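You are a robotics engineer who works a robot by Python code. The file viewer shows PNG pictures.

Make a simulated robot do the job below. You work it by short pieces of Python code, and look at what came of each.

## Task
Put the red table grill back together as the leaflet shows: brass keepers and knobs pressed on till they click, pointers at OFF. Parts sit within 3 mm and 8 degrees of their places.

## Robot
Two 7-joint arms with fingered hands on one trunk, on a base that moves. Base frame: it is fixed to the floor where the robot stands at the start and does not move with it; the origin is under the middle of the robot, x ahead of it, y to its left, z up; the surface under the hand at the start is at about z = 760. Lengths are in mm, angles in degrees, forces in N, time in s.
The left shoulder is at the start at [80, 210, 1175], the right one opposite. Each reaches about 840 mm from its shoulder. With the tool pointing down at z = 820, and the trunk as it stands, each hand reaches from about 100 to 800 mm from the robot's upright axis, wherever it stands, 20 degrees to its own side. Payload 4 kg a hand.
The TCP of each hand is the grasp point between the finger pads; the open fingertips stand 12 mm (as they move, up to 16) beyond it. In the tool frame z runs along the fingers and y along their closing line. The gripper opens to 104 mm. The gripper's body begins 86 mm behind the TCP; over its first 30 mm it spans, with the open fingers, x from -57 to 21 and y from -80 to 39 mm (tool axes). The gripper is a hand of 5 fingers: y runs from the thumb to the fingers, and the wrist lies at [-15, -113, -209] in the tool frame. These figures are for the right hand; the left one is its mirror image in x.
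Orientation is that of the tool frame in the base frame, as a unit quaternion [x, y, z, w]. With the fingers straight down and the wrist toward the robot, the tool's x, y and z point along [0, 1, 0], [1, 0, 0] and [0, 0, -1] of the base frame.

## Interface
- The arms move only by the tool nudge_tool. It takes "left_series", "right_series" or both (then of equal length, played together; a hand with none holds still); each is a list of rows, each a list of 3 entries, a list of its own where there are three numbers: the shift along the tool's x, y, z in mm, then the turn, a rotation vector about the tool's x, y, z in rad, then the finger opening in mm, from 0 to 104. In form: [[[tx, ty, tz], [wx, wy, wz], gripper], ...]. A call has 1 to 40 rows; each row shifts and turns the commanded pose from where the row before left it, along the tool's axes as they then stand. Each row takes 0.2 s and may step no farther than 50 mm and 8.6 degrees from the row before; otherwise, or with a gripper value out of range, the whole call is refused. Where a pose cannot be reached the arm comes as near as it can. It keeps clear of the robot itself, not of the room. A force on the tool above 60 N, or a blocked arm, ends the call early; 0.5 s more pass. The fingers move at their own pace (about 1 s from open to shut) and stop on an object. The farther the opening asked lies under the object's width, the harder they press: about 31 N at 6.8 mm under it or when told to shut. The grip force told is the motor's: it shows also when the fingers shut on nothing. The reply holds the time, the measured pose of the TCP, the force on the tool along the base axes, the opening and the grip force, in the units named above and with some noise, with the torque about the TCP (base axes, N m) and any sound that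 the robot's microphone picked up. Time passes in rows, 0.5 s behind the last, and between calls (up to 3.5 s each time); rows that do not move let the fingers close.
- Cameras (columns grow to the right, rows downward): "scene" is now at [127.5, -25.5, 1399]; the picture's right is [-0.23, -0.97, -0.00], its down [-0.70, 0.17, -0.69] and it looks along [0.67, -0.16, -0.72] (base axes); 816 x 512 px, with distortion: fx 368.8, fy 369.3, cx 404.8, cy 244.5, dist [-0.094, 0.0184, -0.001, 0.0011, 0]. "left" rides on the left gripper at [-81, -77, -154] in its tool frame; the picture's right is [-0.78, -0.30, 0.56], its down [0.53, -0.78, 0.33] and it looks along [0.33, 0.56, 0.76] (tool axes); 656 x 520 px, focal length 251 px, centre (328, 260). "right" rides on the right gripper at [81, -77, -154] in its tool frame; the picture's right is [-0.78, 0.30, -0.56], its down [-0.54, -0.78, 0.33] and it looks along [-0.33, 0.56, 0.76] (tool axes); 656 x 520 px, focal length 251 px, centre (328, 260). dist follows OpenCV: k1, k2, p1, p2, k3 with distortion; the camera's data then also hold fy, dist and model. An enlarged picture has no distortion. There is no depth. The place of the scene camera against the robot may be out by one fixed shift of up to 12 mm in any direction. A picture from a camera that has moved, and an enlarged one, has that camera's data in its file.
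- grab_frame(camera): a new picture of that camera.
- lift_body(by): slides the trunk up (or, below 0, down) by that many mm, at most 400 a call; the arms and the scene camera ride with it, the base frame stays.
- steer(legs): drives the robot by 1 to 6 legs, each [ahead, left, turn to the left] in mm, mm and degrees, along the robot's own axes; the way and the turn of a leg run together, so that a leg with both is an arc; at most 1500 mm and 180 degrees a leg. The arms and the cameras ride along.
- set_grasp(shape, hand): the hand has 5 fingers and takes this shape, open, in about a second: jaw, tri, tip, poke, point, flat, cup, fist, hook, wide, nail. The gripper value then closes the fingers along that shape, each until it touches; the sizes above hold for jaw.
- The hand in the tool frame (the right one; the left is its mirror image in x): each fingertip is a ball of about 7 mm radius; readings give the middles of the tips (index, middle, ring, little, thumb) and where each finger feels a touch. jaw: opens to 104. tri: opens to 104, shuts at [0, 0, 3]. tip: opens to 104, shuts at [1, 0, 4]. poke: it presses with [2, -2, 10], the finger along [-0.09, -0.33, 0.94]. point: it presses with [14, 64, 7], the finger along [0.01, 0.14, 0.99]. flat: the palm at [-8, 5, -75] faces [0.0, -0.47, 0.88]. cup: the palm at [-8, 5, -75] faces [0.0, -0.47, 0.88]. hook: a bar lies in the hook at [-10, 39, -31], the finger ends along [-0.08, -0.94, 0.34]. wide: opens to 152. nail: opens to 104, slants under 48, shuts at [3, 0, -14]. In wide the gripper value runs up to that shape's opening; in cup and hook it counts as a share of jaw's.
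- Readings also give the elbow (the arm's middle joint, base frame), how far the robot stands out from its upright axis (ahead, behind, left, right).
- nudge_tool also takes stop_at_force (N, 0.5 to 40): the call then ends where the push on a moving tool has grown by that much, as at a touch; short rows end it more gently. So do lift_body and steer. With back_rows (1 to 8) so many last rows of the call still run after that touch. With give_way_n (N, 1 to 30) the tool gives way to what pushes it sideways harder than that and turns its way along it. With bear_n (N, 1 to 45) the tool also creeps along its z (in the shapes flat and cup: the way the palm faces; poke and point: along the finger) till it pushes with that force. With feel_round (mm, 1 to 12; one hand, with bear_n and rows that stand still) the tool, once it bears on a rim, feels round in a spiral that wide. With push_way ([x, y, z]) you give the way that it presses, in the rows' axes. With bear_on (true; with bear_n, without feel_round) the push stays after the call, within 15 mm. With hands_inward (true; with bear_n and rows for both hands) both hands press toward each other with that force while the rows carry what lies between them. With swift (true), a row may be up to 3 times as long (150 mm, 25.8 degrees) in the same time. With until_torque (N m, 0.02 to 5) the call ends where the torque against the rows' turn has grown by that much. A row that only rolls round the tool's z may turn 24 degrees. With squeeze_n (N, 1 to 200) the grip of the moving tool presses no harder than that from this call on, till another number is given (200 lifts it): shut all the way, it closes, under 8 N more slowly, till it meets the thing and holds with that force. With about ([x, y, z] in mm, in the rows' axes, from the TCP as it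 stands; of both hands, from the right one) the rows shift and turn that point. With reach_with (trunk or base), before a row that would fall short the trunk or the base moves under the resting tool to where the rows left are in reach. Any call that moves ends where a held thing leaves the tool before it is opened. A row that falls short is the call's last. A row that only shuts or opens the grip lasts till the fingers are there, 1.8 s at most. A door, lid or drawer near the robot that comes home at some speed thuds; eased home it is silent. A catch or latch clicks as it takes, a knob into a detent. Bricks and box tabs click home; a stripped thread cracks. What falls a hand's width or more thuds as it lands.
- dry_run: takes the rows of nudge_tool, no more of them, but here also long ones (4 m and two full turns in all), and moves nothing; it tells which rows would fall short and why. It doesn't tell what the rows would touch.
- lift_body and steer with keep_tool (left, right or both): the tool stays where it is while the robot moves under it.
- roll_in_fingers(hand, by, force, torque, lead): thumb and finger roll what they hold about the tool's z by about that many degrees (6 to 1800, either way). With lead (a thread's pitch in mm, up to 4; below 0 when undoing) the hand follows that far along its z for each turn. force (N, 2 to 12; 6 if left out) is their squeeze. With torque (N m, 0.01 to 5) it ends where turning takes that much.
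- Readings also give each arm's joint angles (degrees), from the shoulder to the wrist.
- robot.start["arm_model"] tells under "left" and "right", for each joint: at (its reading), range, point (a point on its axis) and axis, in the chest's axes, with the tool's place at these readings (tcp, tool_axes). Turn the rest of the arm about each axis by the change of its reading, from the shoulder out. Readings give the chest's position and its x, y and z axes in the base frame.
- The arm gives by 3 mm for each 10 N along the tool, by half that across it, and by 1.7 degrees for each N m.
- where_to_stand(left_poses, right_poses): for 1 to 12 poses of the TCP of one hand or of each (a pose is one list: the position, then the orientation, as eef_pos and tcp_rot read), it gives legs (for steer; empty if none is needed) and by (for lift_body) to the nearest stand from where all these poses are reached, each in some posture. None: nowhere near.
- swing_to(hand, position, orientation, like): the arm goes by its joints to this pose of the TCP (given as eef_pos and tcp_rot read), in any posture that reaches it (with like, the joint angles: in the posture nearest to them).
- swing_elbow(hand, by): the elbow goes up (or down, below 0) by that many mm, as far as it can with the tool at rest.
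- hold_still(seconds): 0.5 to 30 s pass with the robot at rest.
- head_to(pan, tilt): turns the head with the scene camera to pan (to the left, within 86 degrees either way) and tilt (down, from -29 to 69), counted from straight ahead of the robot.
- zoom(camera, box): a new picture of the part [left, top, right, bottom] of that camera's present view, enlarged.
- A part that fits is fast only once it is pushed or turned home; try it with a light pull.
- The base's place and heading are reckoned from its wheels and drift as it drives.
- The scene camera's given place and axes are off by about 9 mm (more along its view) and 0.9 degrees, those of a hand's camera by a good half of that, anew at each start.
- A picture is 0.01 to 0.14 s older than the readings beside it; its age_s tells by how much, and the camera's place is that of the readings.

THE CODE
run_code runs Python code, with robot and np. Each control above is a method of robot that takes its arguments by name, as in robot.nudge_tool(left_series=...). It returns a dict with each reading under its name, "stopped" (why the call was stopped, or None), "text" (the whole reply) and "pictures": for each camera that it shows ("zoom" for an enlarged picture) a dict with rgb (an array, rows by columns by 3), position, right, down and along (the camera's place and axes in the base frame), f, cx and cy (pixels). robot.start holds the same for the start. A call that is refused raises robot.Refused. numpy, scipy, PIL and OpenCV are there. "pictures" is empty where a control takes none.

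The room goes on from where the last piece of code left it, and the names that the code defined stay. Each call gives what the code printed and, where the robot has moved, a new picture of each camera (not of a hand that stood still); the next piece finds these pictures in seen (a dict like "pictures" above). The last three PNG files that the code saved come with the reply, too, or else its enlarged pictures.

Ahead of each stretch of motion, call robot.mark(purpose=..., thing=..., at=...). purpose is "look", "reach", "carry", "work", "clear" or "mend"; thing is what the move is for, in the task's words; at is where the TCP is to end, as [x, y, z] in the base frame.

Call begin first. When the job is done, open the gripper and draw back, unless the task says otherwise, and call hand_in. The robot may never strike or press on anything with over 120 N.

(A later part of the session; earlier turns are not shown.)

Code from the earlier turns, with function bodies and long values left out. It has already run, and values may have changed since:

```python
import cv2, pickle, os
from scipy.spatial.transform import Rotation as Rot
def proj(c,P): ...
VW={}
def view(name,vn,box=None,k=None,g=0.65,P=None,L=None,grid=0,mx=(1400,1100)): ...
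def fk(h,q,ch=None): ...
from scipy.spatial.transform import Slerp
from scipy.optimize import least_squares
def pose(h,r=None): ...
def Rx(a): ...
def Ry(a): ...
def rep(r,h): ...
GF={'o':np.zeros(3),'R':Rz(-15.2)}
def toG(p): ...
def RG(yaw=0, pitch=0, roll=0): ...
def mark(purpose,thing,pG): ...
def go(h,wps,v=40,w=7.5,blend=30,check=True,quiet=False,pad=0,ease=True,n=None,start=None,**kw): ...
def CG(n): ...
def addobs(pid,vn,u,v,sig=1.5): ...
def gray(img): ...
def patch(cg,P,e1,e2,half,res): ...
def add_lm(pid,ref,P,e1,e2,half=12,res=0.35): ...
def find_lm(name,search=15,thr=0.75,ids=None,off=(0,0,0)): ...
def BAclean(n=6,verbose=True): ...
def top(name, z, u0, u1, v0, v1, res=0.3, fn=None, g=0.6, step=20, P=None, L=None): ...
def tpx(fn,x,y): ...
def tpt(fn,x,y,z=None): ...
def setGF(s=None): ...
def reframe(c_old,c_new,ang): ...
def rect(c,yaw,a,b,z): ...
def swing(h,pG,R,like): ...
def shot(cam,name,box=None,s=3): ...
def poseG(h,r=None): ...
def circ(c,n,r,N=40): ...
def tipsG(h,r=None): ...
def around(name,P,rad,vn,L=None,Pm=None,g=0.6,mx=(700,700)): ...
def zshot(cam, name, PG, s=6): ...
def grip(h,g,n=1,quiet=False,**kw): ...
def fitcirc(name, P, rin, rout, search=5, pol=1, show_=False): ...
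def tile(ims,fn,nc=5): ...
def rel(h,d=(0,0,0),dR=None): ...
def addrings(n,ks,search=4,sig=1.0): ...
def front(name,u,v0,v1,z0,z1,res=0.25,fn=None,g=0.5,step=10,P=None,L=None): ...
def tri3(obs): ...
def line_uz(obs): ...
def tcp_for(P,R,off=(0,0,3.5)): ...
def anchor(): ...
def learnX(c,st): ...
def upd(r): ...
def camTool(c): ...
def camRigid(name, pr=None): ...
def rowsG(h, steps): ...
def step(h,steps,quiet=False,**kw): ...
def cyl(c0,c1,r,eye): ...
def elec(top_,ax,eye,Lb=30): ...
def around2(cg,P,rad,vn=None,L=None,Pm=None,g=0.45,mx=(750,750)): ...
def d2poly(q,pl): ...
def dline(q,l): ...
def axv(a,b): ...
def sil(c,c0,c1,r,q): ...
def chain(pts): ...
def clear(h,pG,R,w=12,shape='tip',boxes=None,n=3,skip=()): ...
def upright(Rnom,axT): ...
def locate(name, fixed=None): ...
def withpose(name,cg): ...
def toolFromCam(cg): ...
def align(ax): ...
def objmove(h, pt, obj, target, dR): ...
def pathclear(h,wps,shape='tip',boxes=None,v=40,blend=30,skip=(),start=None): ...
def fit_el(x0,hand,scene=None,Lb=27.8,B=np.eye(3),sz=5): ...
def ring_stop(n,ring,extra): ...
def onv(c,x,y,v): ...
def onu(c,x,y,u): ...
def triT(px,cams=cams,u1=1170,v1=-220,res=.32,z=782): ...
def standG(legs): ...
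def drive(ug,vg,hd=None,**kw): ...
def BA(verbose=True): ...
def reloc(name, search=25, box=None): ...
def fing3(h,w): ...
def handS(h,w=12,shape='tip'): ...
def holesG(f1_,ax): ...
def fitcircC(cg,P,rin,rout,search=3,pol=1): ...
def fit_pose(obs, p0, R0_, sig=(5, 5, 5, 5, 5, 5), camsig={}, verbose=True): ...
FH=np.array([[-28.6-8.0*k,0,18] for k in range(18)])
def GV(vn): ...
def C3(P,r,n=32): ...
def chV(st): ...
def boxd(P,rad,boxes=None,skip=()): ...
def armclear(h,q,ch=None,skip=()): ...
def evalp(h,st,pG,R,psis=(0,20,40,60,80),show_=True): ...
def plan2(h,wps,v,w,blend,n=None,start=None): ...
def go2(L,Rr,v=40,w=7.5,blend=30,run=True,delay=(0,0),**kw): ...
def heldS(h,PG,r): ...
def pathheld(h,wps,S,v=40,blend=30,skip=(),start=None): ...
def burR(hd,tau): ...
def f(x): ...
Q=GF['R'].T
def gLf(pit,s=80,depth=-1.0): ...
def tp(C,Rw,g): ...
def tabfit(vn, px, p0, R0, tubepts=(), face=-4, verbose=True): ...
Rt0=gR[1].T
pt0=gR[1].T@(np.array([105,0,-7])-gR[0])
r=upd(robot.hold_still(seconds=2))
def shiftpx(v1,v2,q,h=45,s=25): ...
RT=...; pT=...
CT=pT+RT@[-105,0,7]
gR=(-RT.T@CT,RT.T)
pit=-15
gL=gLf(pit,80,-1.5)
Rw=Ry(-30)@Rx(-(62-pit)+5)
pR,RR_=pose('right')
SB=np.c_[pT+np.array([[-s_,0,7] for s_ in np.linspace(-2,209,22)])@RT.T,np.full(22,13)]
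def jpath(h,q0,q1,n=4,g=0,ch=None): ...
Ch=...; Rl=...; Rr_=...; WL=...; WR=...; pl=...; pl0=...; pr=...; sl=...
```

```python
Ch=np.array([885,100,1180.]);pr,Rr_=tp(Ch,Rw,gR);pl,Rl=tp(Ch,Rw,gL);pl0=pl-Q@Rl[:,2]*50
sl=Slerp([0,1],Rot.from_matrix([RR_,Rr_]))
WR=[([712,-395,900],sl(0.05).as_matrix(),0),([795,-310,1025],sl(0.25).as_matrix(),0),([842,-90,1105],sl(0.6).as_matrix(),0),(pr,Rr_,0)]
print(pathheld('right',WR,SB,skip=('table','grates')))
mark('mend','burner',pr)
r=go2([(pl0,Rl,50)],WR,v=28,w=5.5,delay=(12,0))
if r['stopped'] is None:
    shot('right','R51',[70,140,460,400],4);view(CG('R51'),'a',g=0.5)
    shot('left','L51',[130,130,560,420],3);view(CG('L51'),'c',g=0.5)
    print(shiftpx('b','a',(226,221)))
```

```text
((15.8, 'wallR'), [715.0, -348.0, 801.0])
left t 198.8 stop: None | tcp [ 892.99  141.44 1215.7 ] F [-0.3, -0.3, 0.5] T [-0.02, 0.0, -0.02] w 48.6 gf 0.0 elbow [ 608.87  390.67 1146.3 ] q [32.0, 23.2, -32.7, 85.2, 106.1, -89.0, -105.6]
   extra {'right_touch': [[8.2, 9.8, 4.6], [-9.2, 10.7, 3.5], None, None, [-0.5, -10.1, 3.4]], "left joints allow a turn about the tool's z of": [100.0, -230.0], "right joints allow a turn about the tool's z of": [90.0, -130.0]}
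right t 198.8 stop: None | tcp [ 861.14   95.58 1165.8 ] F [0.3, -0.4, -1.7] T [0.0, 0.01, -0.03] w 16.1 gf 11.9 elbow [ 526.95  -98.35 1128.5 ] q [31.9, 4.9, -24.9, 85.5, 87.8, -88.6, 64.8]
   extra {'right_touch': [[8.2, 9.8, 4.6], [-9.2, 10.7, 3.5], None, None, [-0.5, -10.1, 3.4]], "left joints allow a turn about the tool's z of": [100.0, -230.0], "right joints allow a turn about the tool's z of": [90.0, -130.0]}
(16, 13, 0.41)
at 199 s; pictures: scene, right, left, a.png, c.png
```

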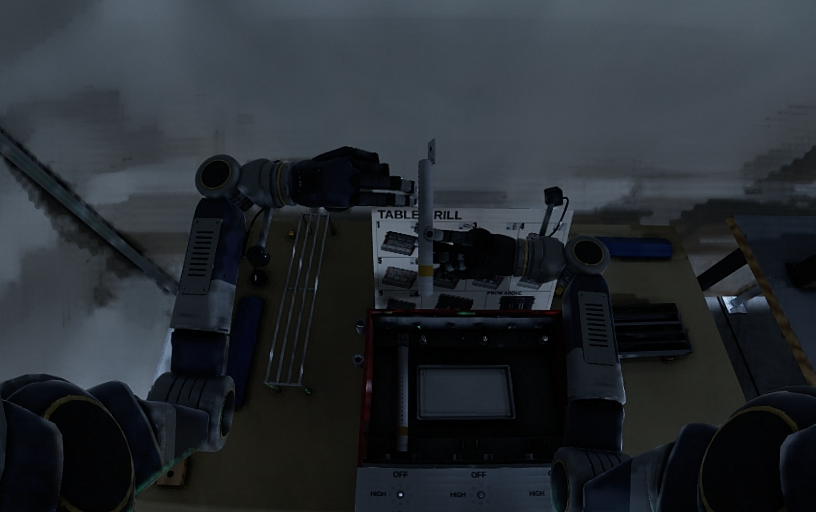

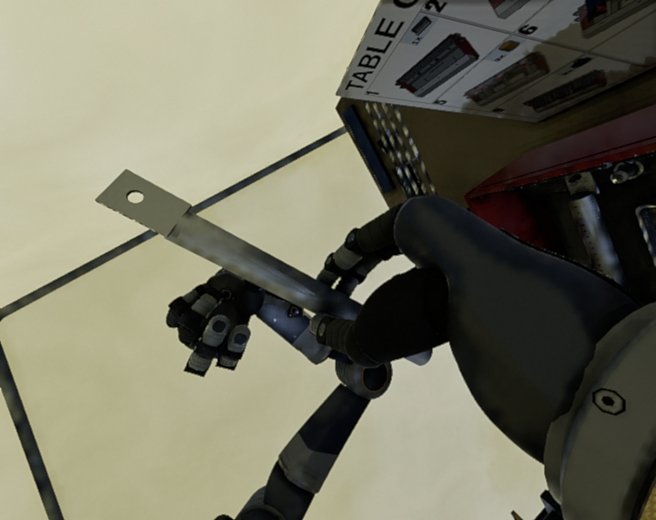

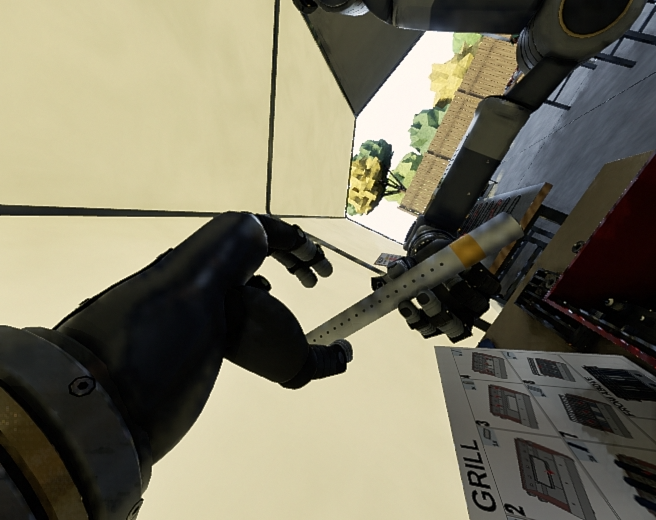

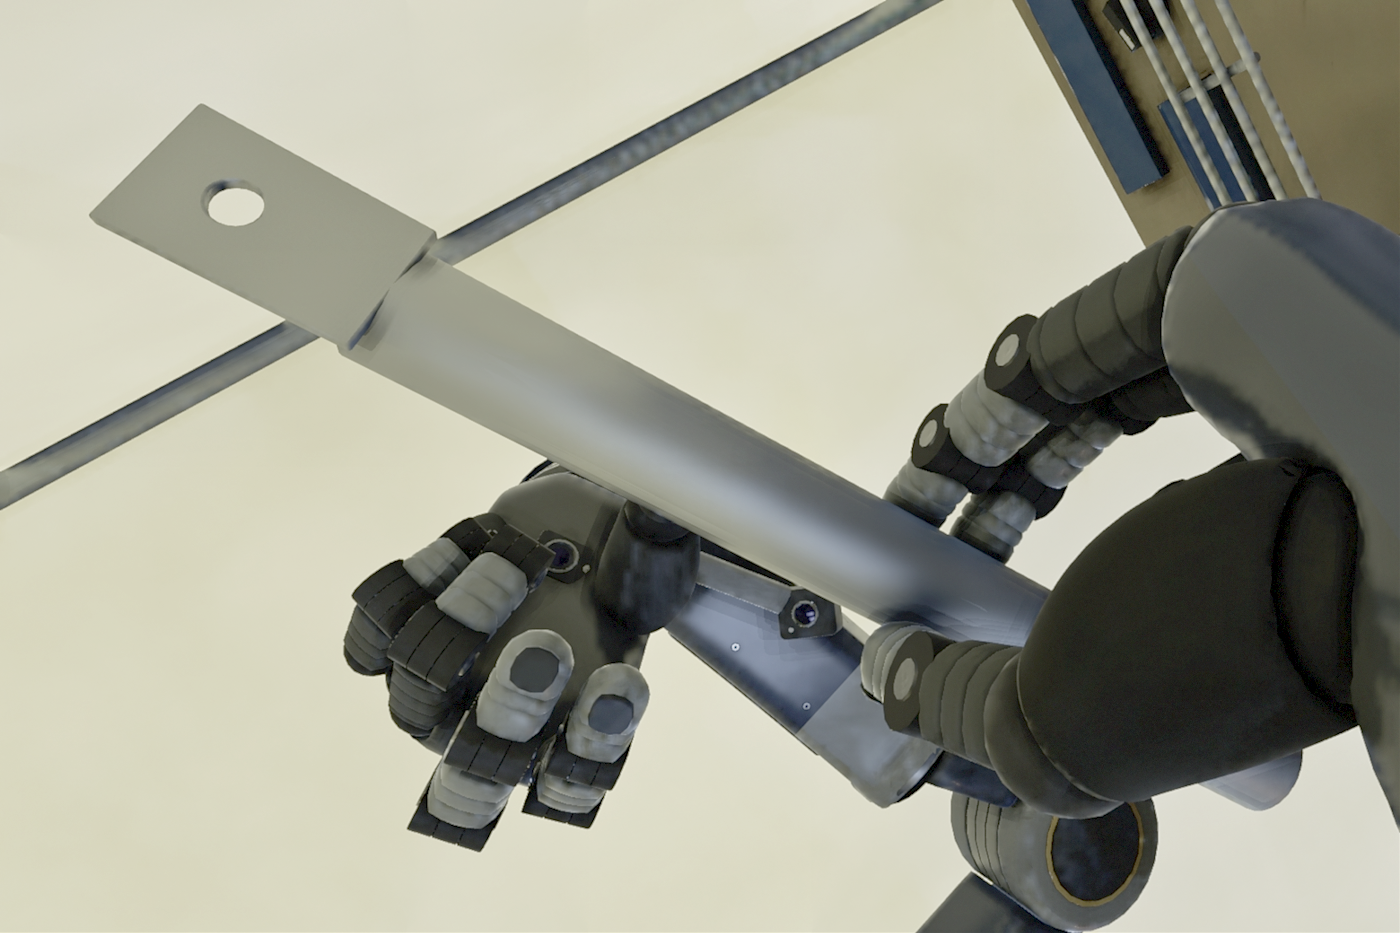

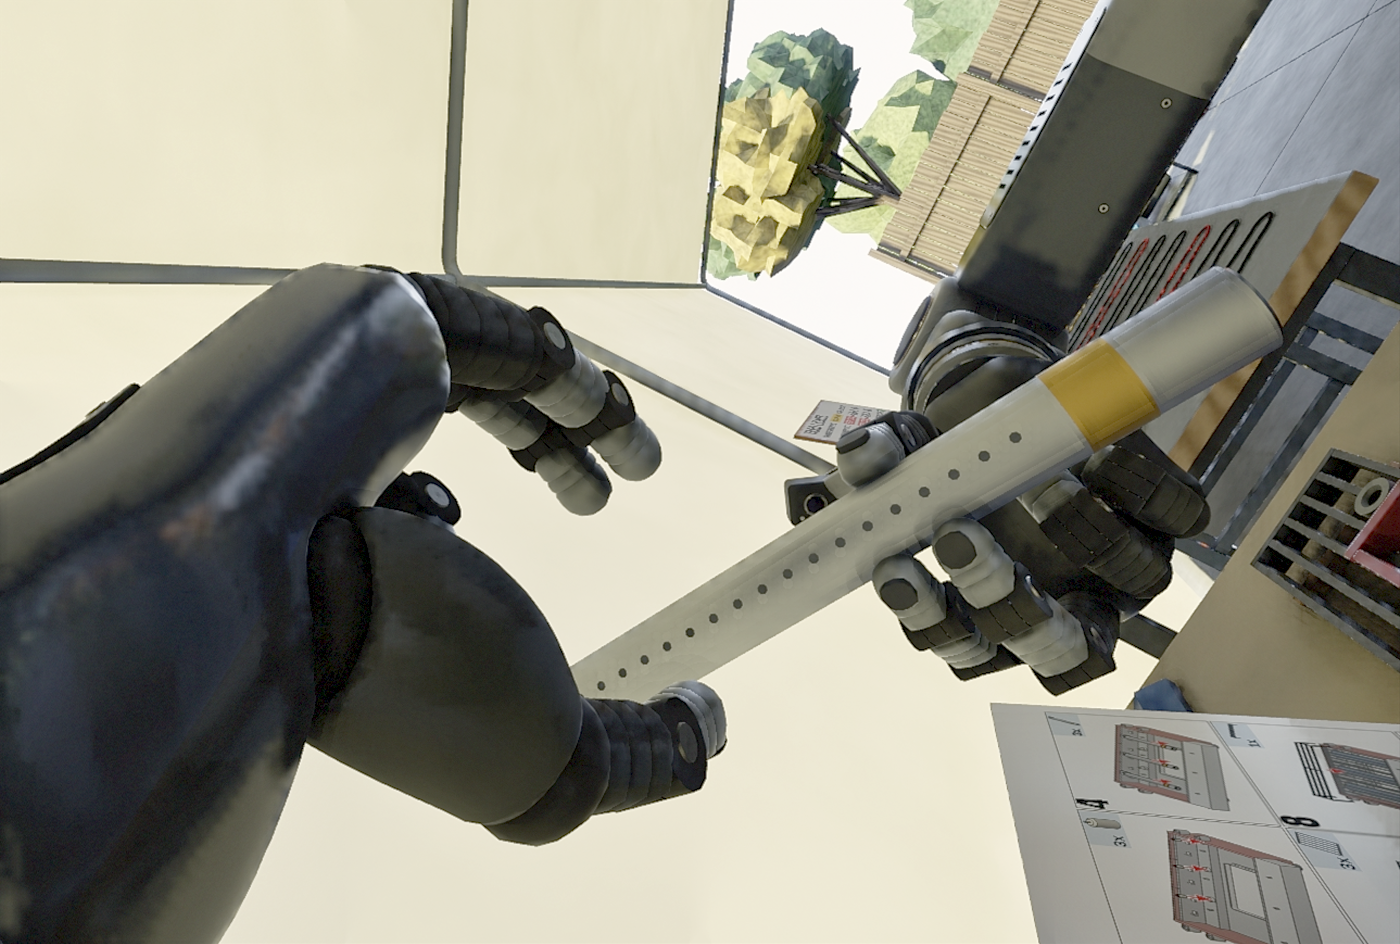

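```python
pT,RT=tabfit('a',[(201,103),(437,234),(347,348),(89,215),(234,202)],pT,RT,[(500,292),(850,477),(1030,574),(400,385),(600,484),(840,606)])
pR,RR_=poseG('right');pb=pR+RR_@pT;Rbur=RR_@RT;print('by right',pb,Rbur[:,0],Rbur[:,2])
px=[(1016,437),(985,456),(954,474),(924,492),(895,509),(867,526),(840,542),(814,558),(788,574),(762,589),(738,604),(713,618),(690,632),(667,646),(644,660),(622,673),(601,686)]
cl=camRigid('c');cl.update({k:VW['c'][k] for k in('f','cx','cy')})
cr=camRigid('a');cr.update({k:VW['a'][k] for k in('f','cx','cy')})
obs=[(cl,FH[17-i],np.array(q),0.15,'l') for i,q in enumerate(px)]
obs+=[(cr,m,np.array(q),0.2,'r') for m,q in zip([[12.3,12,-4],[-24.8,12,-4],[-24.8,-12,-4],[12.3,-12,-4],[0,0,-4]],[(201,103),(437,234),(347,348),(89,215),(234,202)])]
obs+=[(cr,[-130,0,7],proj(cr,pb+Rbur@[-130,0,7])[0],0.3,'r')]
pb2,Rb2=fit_pose(obs,pb,Rbur,camsig={'r':1.5})
print(pb2,Rb2[:,0],Rb2[:,2])
view(CG('L51'),'c2',g=0.5,L=cyl(pb2+Rb2@[-20,0,7],pb2+Rb2@[-220,0,7],11,cl['position']),P=pb2+FH@Rb2.T)
gL=gLf(pit,84,-1.5);pl,Rl=tp(pb2+Rb2@[-105,0,7],Rb2,gL);pL,RL=poseG('left')
print('move in tool',RL.T@(pl-pL),np.degrees(Rot.from_matrix(RL.T@Q@Rl).as_rotvec()))
```

```text
hole [129.9  -2.1  11.1] a [ 0.99 -0.01  0.13] n [-0.12  0.17  0.98] axis at x=0 [ 0.   -0.14  1.58] rms 1.59
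by right [ 975.75   90.23 1227.69] [ 0.87 -0.    0.48] [-0.16  0.94  0.29]
pose [ 977.04   92.11 1228.18] ypr [  0.11 -28.78 -71.46] sd [0.21 0.33 0.33 1.04 0.08 0.61] camshift [-1.17 -1.55 -0.47] maxres 2.9
[ 977.04   92.11 1228.18] [0.88 0.   0.48] [-0.15  0.95  0.28]
move in tool [-4.96  0.47 52.24] [ 0.64 -0.62 -1.23]
at 199 s; pictures: c2.png
```

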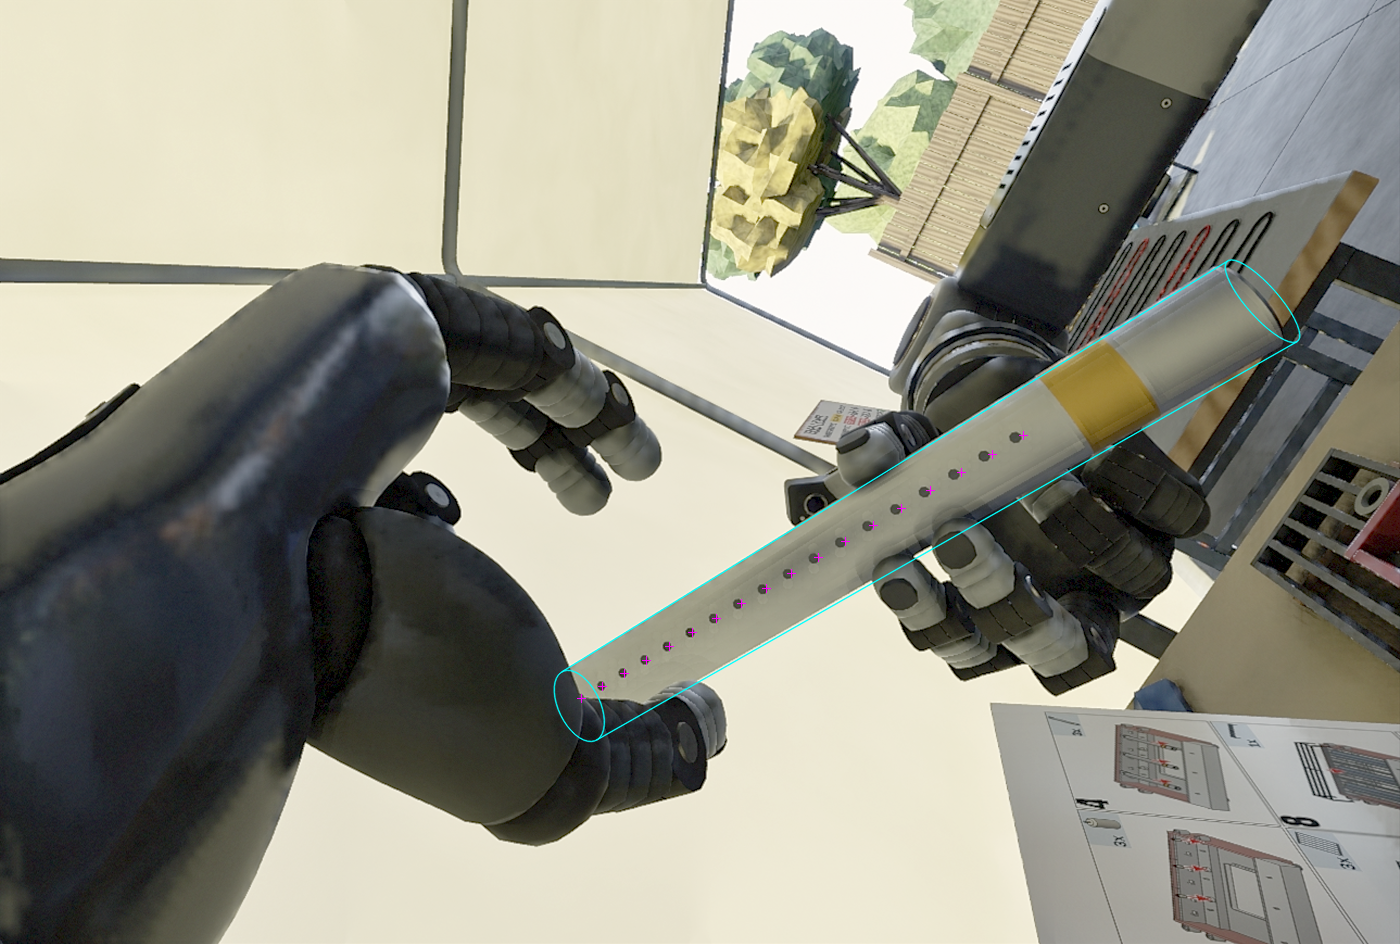

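```python
gL=gLf(pit,85,-0.7);pl,Rl=tp(pb2+Rb2@[-105,0,7],Rb2,gL)
mark('mend','burner',pl)
r=go('left',[(pl,Rl,36)],v=20)
r=grip('left',0,squeeze_n=13);rep(r,'right')
shot('left','L52',[130,130,560,420],3);view(CG('L52'),'c',g=0.5)
```

```text
left t 200.4 stop: None | tcp [ 901.8    97.36 1188.4 ] F [1.0, -0.2, -0.4] T [-0.02, -0.04, -0.01] w 34.9 gf 0.0 elbow [ 615.11  384.59 1145.5 ] q [25.9, 22.7, -34.1, 81.1, 104.6, -82.4, -109.4]
   extra {'right_touch': [[7.9, 10.4, 3.3], [-8.7, 11.3, 3.3], None, None, [-0.1, -11.0, 2.9]], "left joints allow a turn about the tool's z of": [110.0, -240.0]}
left t 202.1 stop: None | tcp [ 901.94   97.19 1188.7 ] F [-0.1, -0.6, 0.4] T [0.04, 0.02, 0.02] w 16.7 gf 13.4 elbow [ 615.11  384.59 1145.5 ] q [25.8, 22.7, -34.1, 81.1, 104.6, -82.4, -109.3]
   extra {'left_mean force': [-0.3, -0.46, 0.51], 'left_touch': [[-9.6, 10.5, 3.3], [9.5, 10.0, 2.6], None, None, [0.1, -10.8, 2.5]], 'right_mean force': [0.3, 0.35, -1.37], 'right_touch': [[6.9, 10.9, 4.1], [-9.4, 11.1, 3.3], None, None, [0.4, -11.2, 2.9]], "left joints allow a turn about the tool's z of": [110.0, -240.0]}
   tips [[-9.1, 14.2, 4.3], [8.9, 15.5, 3.3], [25.1, -7.1, -60.4], [36.1, -8.9, -67.0], [0.3, -16.6, 3.0]]
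right t 202.1 stop: None | tcp [ 863.54   95.04 1165.7 ] F [0.1, 0.3, -2.4] T [0.03, 0.03, 0.01] w 15.5 gf 11.9 elbow [ 526.82 -100.34 1125.2 ] q [31.8, 5.0, -24.9, 85.3, 87.8, -88.6, 64.8]
   extra {'left_mean force': [-0.3, -0.46, 0.51], 'left_touch': [[-9.6, 10.5, 3.3], [9.5, 10.0, 2.6], None, None, [0.1, -10.8, 2.5]], 'right_mean force': [0.3, 0.35, -1.37], 'right_touch': [[6.9, 10.9, 4.1], [-9.4, 11.1, 3.3], None, None, [0.4, -11.2, 2.9]], "left joints allow a turn about the tool's z of": [110.0, -240.0]}
at 202 s; pictures: scene, left, c.png
```

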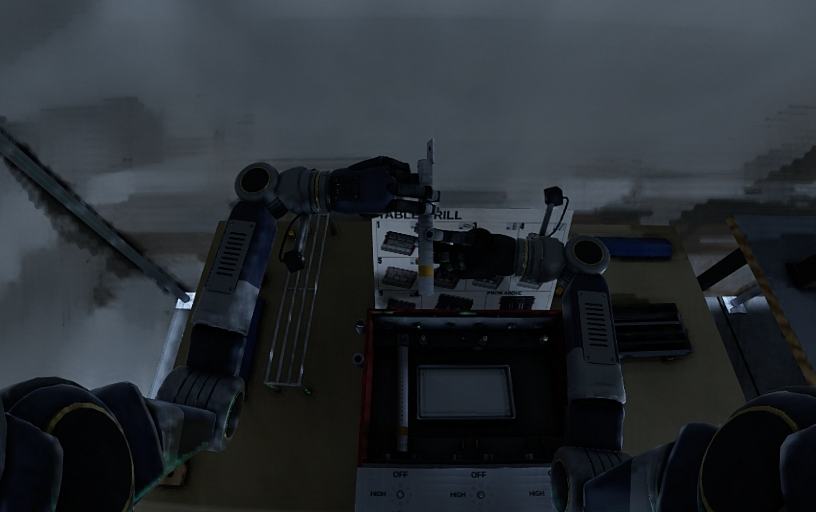

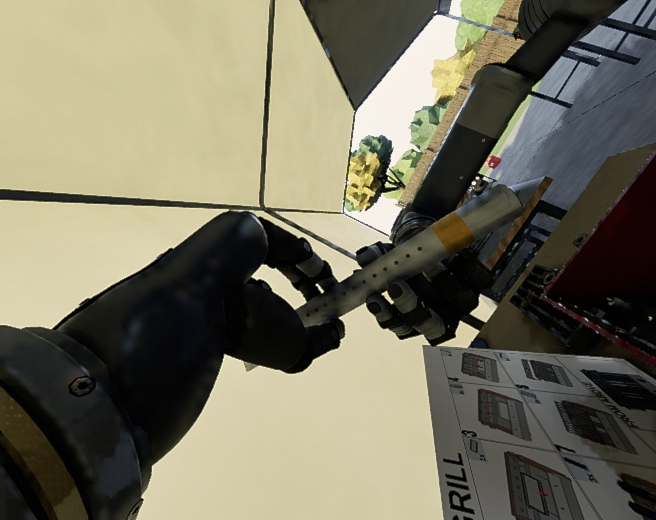

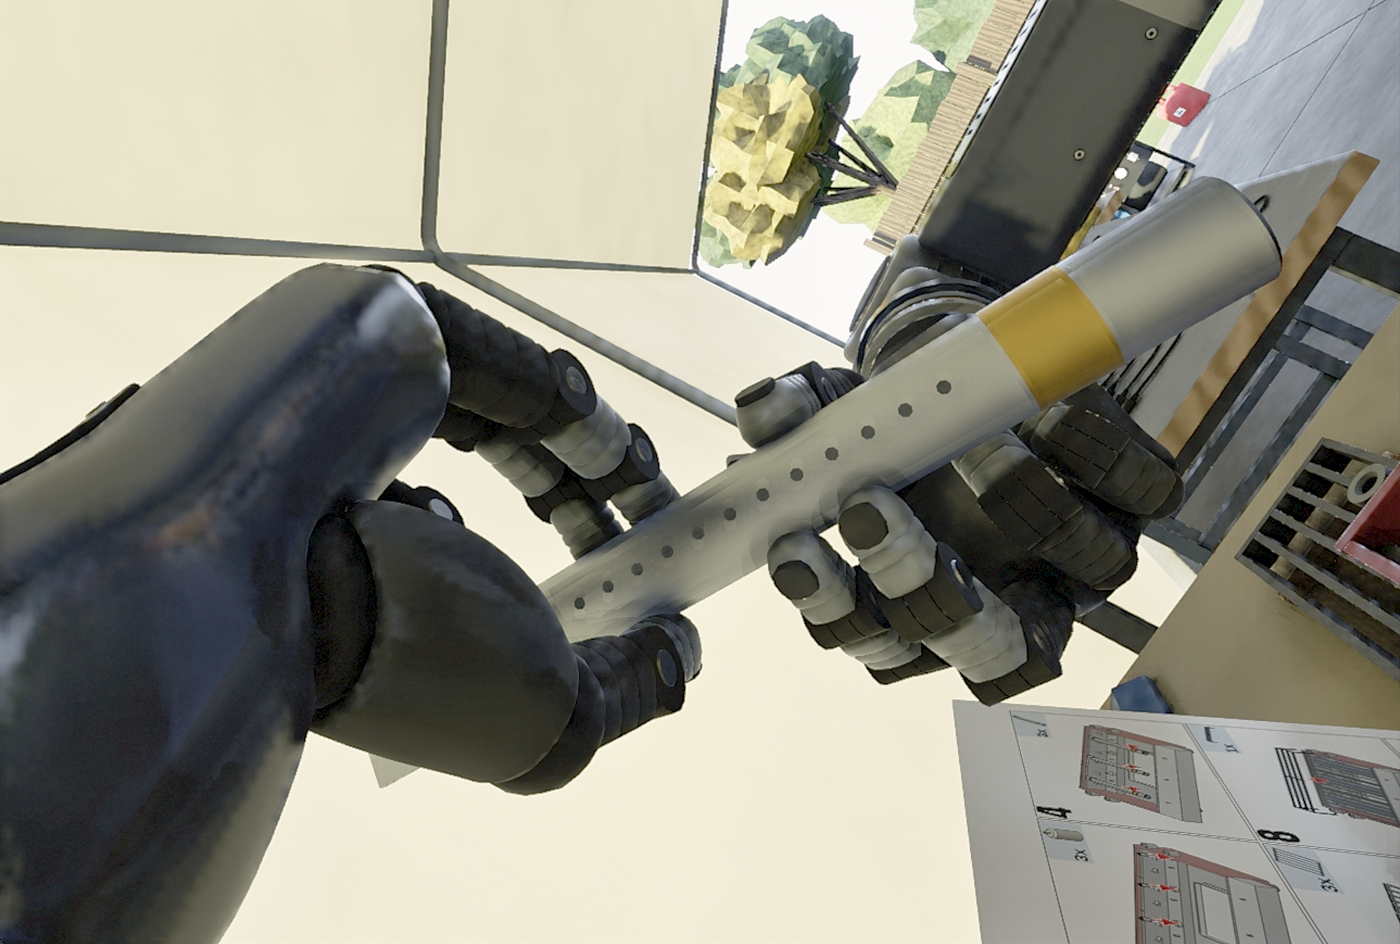

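```python
def blob(vn,q,r=9):
    g=cv2.GaussianBlur(gray(VW[vn]['img']),(0,0),1.2);x,y=int(round(q[0])),int(round(q[1]))
    for it in range(3):
        P=g[y-r:y+r+1,x-r:x+r+1];bg=np.percentile(P,70);w=np.clip(bg-P-0.35*(bg-P.min()),0,None);yy,xx=np.mgrid[-r:r+1,-r:r+1]
        cx,cy=x+(w*xx).sum()/w.sum(),y+(w*yy).sum()/w.sum();x,y=int(round(cx)),int(round(cy))
    return np.array([cx+0.5,cy+0.5])
def burfitT(vn,holes,k0,p0,R0,tubepts=(),extra=()):
    # burner pose in the tool frame from flame holes (listed from hole k0 toward the tab) and tube outline points
    c=camTool(VW[vn]);c.update({k:VW[vn][k] for k in('f','cx','cy')});hs=[blob(vn,q) for q in holes]
    def f(x):
        R=Rot.from_rotvec(np.radians(x[3:])).as_matrix()@R0;T=lambda m: p0+x[:3]+np.array(m,float)@R.T
        e=[v for i,q in enumerate(hs) for v in 2*(proj(c,T(FH[k0-i]))[0]-q)]+[v for m,q in extra for v in proj(c,T(m))[0]-q]
        L=cyl(T([-20,0,7]),T([-220,0,7]),11,c['position'])[2:]
        for q in tubepts: e.append(min([dline(np.array(q,float),proj(c,l)) for l in L],key=abs))
        return e
    s=least_squares(f,np.zeros(6),loss='soft_l1');R=Rot.from_rotvec(np.radians(s.x[3:])).as_matrix()@R0;p=p0+s.x[:3]
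    A=p+R@[0,0,7];a=R[:,0];X0=A-a*A[0]/a[0];sd=np.sqrt(np.diag(np.linalg.inv(s.jac.T@s.jac)))
    print('hole',p.round(1),'a',a.round(3),'n',R[:,2].round(3),'axis at x=0',X0.round(2),'rms',np.sqrt(np.mean(s.fun**2)).round(2),'sd',sd.round(2));return p,R
pL,RL=poseG('left');pTL,RTL=burfitT('c',[(944,387),(905,410),(868,432),(831,454),(797,475),(763,495),(730,514),(699,533),(668,552),(637,570),(608,587),(579,603)],17,RL.T@(pb2-pL),RL.T@Rb2,[(1150,211),(980,314),(700,486),(560,571),(1230,292),(1000,428),(750,572)])
def toolfor(pT,RT,P,Rw=np.eye(3)):
    R=Rw@RT.T;return np.array(P,float)-R@pT,GF['R']@R
pe,Re=toolfor(pTL,RTL,[801,0,880]);print(pe,clear('left',pe-[0,0,35],Re,34,'tri'))
pL,RL=pose('left');sl=Slerp([0,1],Rot.from_matrix([RL,Re]))
WL=[([800,60,1080],sl(0.55).as_matrix(),0),(pe+[0,0,95],Re,0),(pe,Re,0)]
for w_ in WL: evalp('left',None,w_[0],w_[1],(0,30))
SBL=np.c_[pTL+np.array([[-s_,0,7] for s_ in np.linspace(-2,209,22)])@RTL.T,np.full(22,11.5)]
print(pathheld('left',WL,SBL),pathclear('left',WL,'tri'))
pR,RR_=poseG('right');parkR=[830,-230,1190];RparkR=RG(10,15,20)
WR=[(pR-RR_[:,2]*70,GF['R']@RR_,44),(parkR,RparkR,44)]
evalp('right',None,parkR,RparkR,(0,30))
go2(WL,WR,v=30,w=6.5,run=False,delay=(3,0))
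```

```text
hole [85.6  0.9  4.1] a [ 1.    0.   -0.03] n [-0.03 -0.26 -0.96] axis at x=0 [ 0.   -0.95 -0.4 ] rms 2.31 sd [0.2  0.45 0.64 1.05 0.44 0.23]
[715.54  -0.81 886.36] [(0.1, 'tray', [11.0, 24.0, 4.0]), (26.1, 'el0', [45.0, 22.0, -44.0]), (37.0, 'ring0', [45.0, 22.0, -44.0])]
   psi 0 q [-20.   6.  -1. 104.  47. -83. -73.] err 0.0 margin 32(j6) arm (178.7, 'front') E [ 538.  329. 1127.]
   psi 30 q [ 47.  25. -86. 104.  62. -63. -59.] err 0.0 margin 43(j4) arm (246.1, 'sock738_1') E [ 600.  438. 1155.]
   psi 0 q [-53.  15.  -0.  87.  14. -85. -35.] err 0.0 margin 30(j6) arm (164.1, 'front') E [ 563.  286. 1132.]
   psi 30 q [ -5.  27. -68.  87.  33. -77. -16.] err 0.0 margin 38(j6) arm (198.2, 'wallL') E [ 661.  339. 1157.]
   psi 0 q [-53.  13.  -0.  71.  15. -67. -40.] err 0.0 margin 48(j6) arm (145.3, 'wallL') E [ 557.  294. 1130.]
   psi 30 q [ -6.  24. -70.  71.  32. -61. -22.] err 0.0 margin 54(j6) arm (153.9, 'wallL') E [ 643.  338. 1149.]
((13.0, 'fbrk0_-1'), [716.0, -1.0, 886.0]) ((38.5, 'tray', [11.0, 11.0, 4.0]), [716.0, -1.0, 886.0])
   psi 0 q [  57.   20.    0.  110.   60. -109.  -31.] err 0.0 margin 6(j6) arm (152.0, 'stem-130') E [ 571. -158. 1139.]
   psi 30 q [105.  33. -61. 110.  79. -86. -22.] err 0.0 margin 2(j1) arm (190.4, 'front') E [ 467. -234. 1172.]
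23 DRY: every row is in reach
left fingertips at the last pose, as now bent (base frame): [[672.0, -288.0, 880.0], [690.0, -293.0, 880.0], [708.0, -293.0, 947.0], [719.0, -296.0, 953.0], [688.0, -262.0, 888.0]]
right fingertips at the last pose, as now bent (base frame): [[755.0, -518.0, 1193.0], [756.0, -534.0, 1187.0], [719.0, -570.0, 1240.0], [717.0, -583.0, 1240.0], [725.0, -524.0, 1183.0]]
at 202 s; pictures: scene
```

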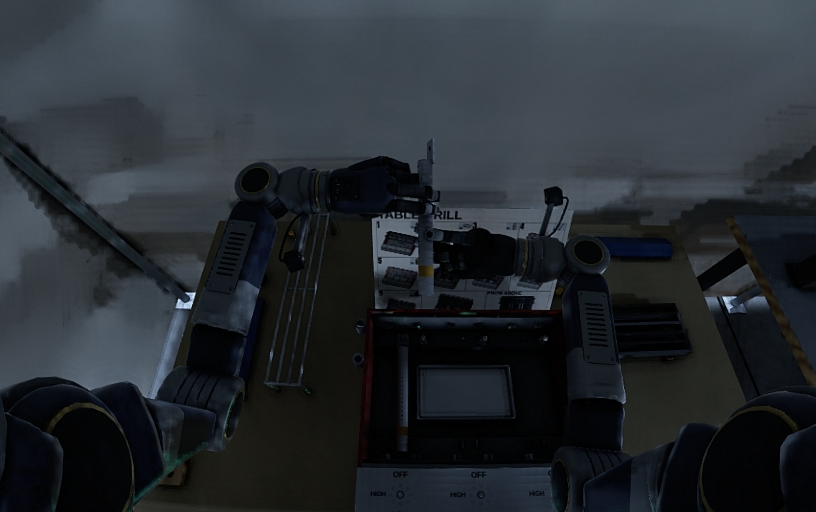

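```python
r=grip('right',44);print(r.get('left_touch'))
pR,RR_=poseG('right');parkR=[890,-260,1175];RparkR=RG(5,8,22)
WR=[(pR-RR_[:,2]*70,GF['R']@RR_,44),(parkR,RparkR,44)]
mark('carry','burner',pe-[0,0,35])
r=go2(WL,WR,v=28,w=6,delay=(3,0))
def burlook(tag,h,c0):
    zshot('scene','S'+tag,np.array([[570,c0+25,850],[830,c0-25,890],[570,c0-25,850],[830,c0+25,890]]),6)
    shot(h,h[0].upper()+tag,[130,130,560,420] if h=='left' else [70,140,460,400],3)
burlook('53','left',0)
pL,RL=poseG('left');pb=pL+RL@pTL;Rbur=RL@RTL;print(pb,Rot.from_matrix(Rbur).as_euler('ZYX',degrees=True))
M=np.vstack([[0,0,0],FH,[12.3,12,0],[12.3,-12,0]])
view(CG('L53'),'a',P=pb+M@Rbur.T,g=0.45);top(CG('S53'),pb[2],560,840,-70,70,res=0.22,fn='b',g=0.45,P=pb+M@Rbur.T)
```

```text
right t 203.8 stop: None | tcp [ 863.47   94.92 1166.  ] F [0.2, 1.2, -0.4] T [0.02, 0.03, 0.01] w 43.7 gf 0.0 elbow [ 527.41 -104.42 1126.7 ] q [31.9, 5.0, -24.9, 85.4, 87.8, -88.6, 64.7]
   extra {'left_mean force': [0.03, -0.27, 0.45], 'left_touch': [[-8.7, 8.9, 3.2], [8.4, 10.4, 2.1], None, None, [-0.5, -12.1, 1.9]], 'right_mean force': [0.19, 0.17, -0.35], "right joints allow a turn about the tool's z of": [90.0, -130.0]}
   tips [[7.9, 29.5, 4.2], [-8.9, 28.1, 4.6], [-24.9, -7.0, -55.8], [-35.6, -8.7, -62.5], [-0.5, -30.0, 3.2]]
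[[-8.7, 8.9, 3.2], [8.4, 10.4, 2.1], None, None, [-0.5, -12.1, 1.9]]
left t 209.7 stop: None | tcp [714.57  -2.15 887.3 ] F [0.1, 0.0, -0.2] T [0.0, -0.04, 0.03] w 16.1 gf 13.0 elbow [ 617.69  334.86 1141.2 ] q [-9.3, 19.5, -61.0, 72.3, 27.8, -63.3, -25.9]
   extra {'left_touch': [[-8.4, 9.0, 3.1], [7.8, 9.7, 2.3], None, None, [-1.3, -10.9, 1.6]], "left joints allow a turn about the tool's z of": [80.0, -140.0], "right joints allow a turn about the tool's z of": [180.0, -150.0]}
right t 209.7 stop: None | tcp [ 887.78 -258.13 1175.2 ] F [-0.4, 0.2, 0.3] T [-0.01, -0.01, -0.01] w 43.7 gf 0.1 elbow [ 571.73 -220.28 1157.5 ] q [67.0, 30.0, -23.2, 98.1, 58.8, -97.3, -20.1]
   extra {'left_touch': [[-8.4, 9.0, 3.1], [7.8, 9.7, 2.3], None, None, [-1.3, -10.9, 1.6]], "left joints allow a turn about the tool's z of": [80.0, -140.0], "right joints allow a turn about the tool's z of": [180.0, -150.0]}
[800.01  -1.51 880.66] [-0.14  0.19  0.22]
at 210 s; pictures: scene, right, left, a.png, b.png
```

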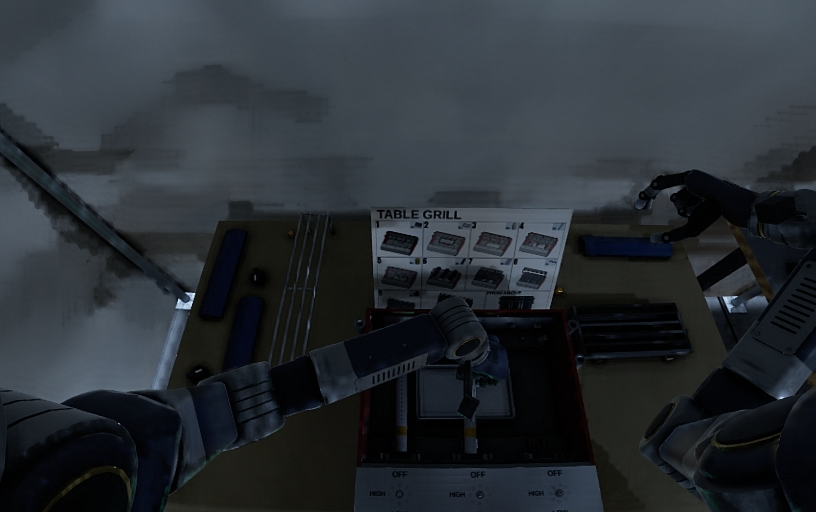

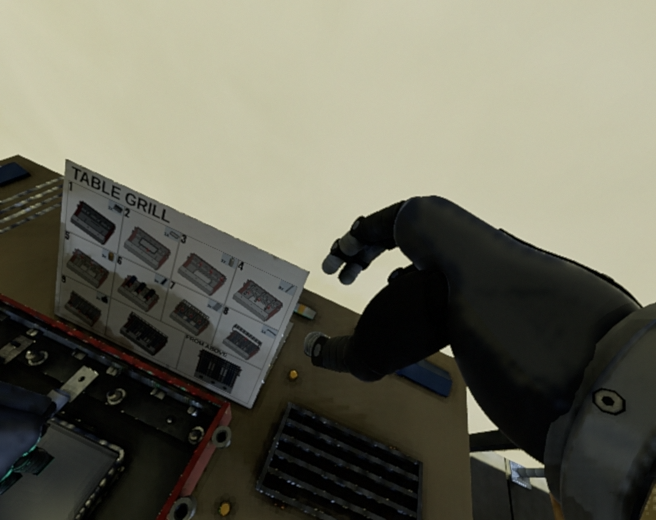

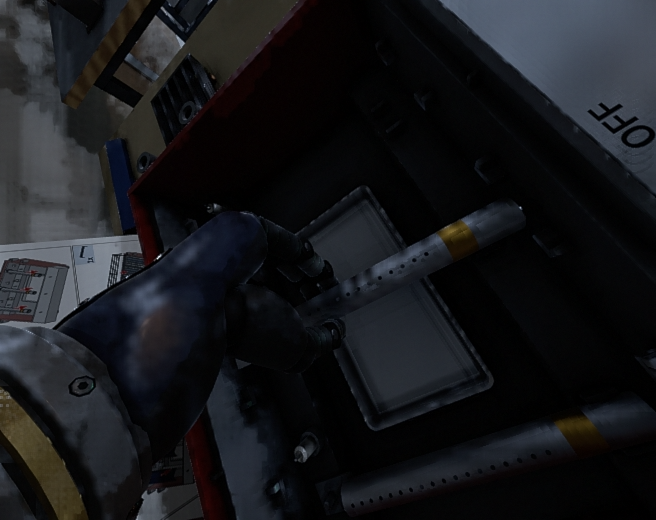

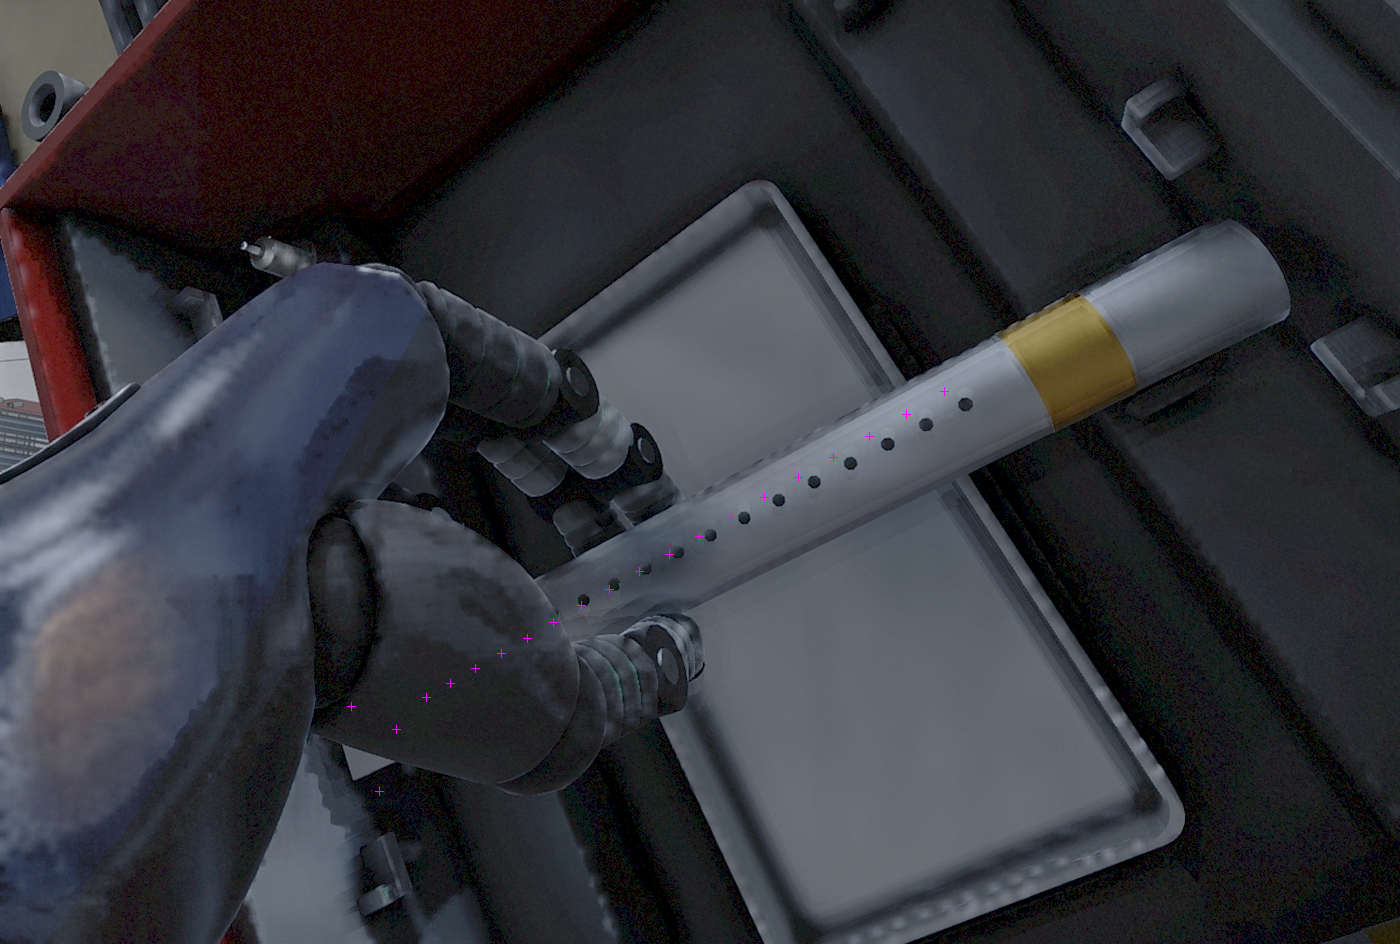

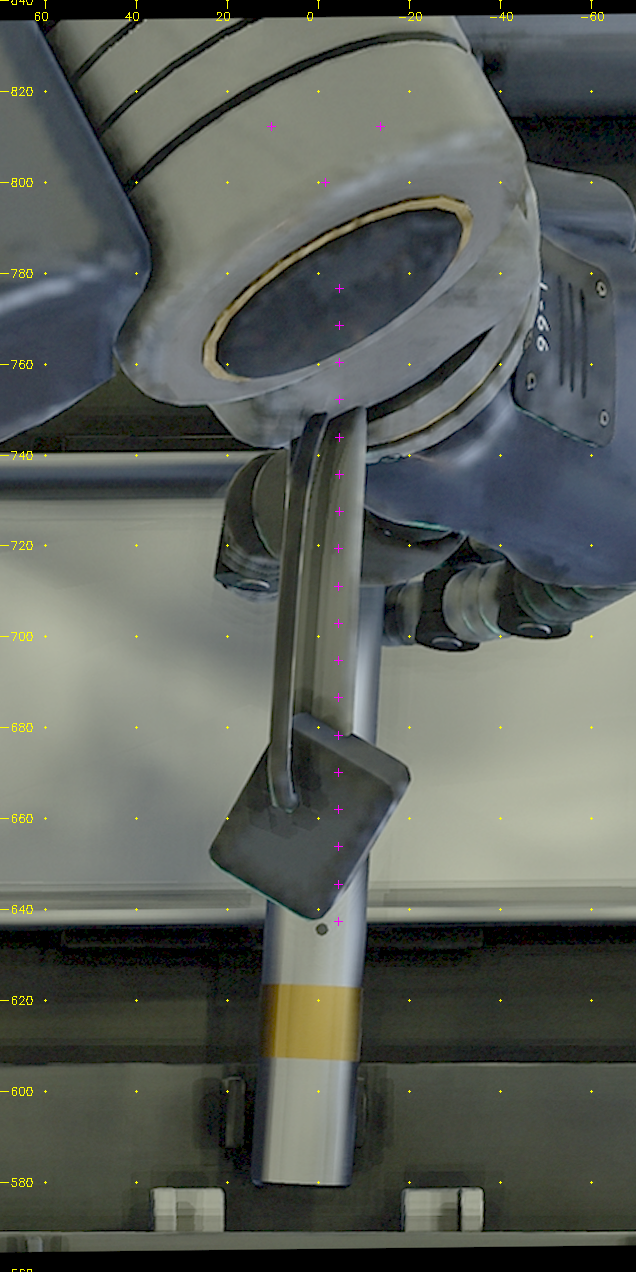

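```python
pTL,RTL=burfitT('a',[(965,404),(926,424),(887,444),(850,463),(814,482),(778,500),(744,518),(710,535),(677,552),(645,569),(614,585),(583,600)],17,pTL,RTL,[(1200,230),(1000,335),(700,497),(560,568),(1270,325),(1000,455),(750,577)],extra=[([12.3,12,0],(353,779))])
pb=pL+RL@pTL;Rbur=RL@RTL;print(pb,Rot.from_matrix(Rbur).as_euler('ZYX',degrees=True))
zshot('right','R53',np.array([[760,60,840],[830,-60,900],[760,-60,840],[830,60,900]]),6)
cg=CG('R53')
Lk=[C3([803.3,0,853.5],2.2),C3([800,-43.6,850.5],9.3),C3([800,86.4,850.5],9.3),C3([803.3,-130,853.5],2.2),C3([803.2,130,853.5],2.2)]
q=proj(cg,[800,0,860])[0]
view(cg,'c',[q[0]-300,q[1]-250,q[0]+300,q[1]+250],P=pb+M@Rbur.T,L=Lk,g=0.5)
```

```text
hole [84.6  2.7 -3.1] a [ 0.99  0.02 -0.11] n [-0.1  -0.31 -0.95] axis at x=0 [ 0.   -1.25 -0.68] rms 1.69 sd [0.09 0.4  0.33 0.88 0.2  0.14]
[799.17  -5.12 887.13] [-2.52 -3.95 -2.26]
at 210 s; pictures: c.png
```

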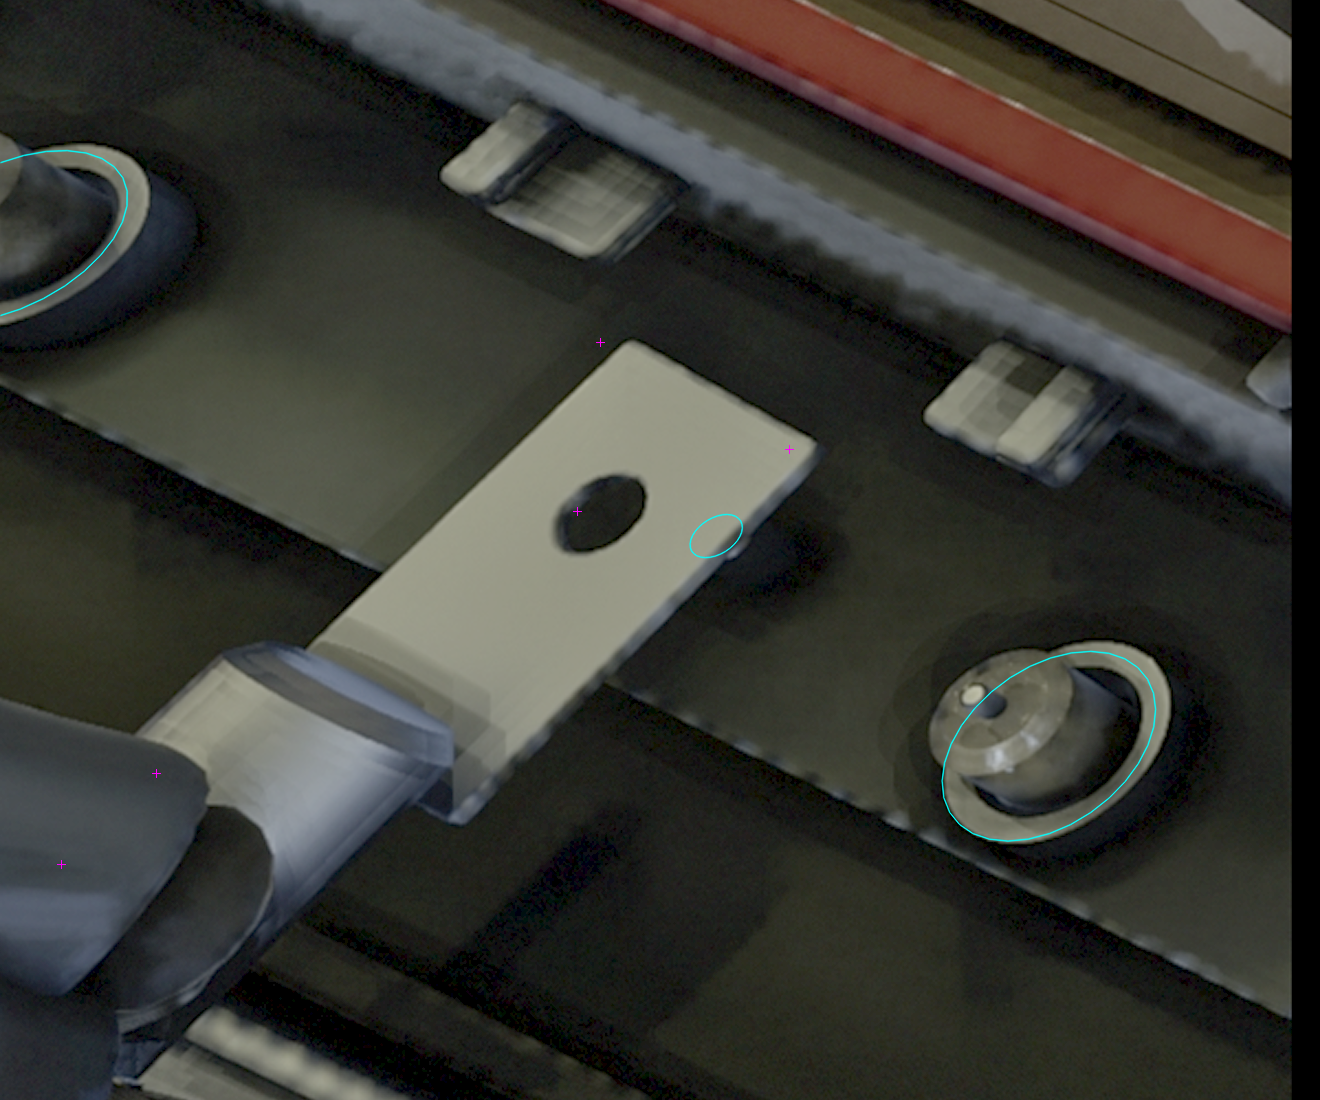

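```python
def nudgeobj(h,obj,target,dR,n=4,g=0,**kw):
    pt=poseG(h)[0];p1,_=objmove(h,pt,obj,target,dR);d=p1-pt;rv=Rot.from_matrix(dR).as_rotvec()
    wl={3:[.5,.4,.1],4:[.35,.4,.25,0],5:[.25,.35,.3,.1,0]}[n];wz={3:[.3,.45,.25],4:[.15,.3,.35,.2],5:[.1,.25,.3,.25,.1]}[n]
    return step(h,[(d*[a,a,b],Rot.from_rotvec(rv*a).as_matrix(),g) for a,b in zip(wl,wz)],**kw)
r=nudgeobj('left',pb+[0,-0.8,-0.8],[803.2,0,862],Rbur.T)
burlook('54','left',0)
pL,RL=poseG('left');pb=pL+RL@pTL;Rbur=RL@RTL;print(pb,Rot.from_matrix(Rbur).as_euler('ZYX',degrees=True))
view(CG('L54'),'a',P=pb+M@Rbur.T,g=0.45);top(CG('S54'),pb[2]+7,560,680,-40,40,res=0.15,fn='b',g=0.45,P=pb+M@Rbur.T)
zshot('right','R54',np.array([[760,60,840],[830,-60,900],[760,-60,840],[830,60,900]]),6)
cg=CG('R54');q=proj(cg,[800,0,860])[0]
view(cg,'c',[q[0]-330,q[1]-250,q[0]+300,q[1]+250],P=pb+M@Rbur.T,L=Lk,g=0.5)
```

```text
left t 211.0 stop: None | tcp [718.07   0.78 869.6 ] F [0.4, -0.5, -0.3] T [0.01, -0.02, -0.02] w 16.1 gf 12.9 elbow [ 634.58  323.58 1144.6 ] q [-12.9, 22.7, -59.0, 65.0, 32.9, -62.2, -24.6]
   extra {'left_touch': [[-9.1, 10.2, 3.3], [8.1, 10.3, 2.1], None, None, [-1.3, -10.3, 2.3]], "left joints allow a turn about the tool's z of": [60.0, -130.0]}
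[802.5    2.03 863.52] [ 0.18  0.07 -0.01]
at 211 s; pictures: scene, left, a.png, b.png, c.png
```

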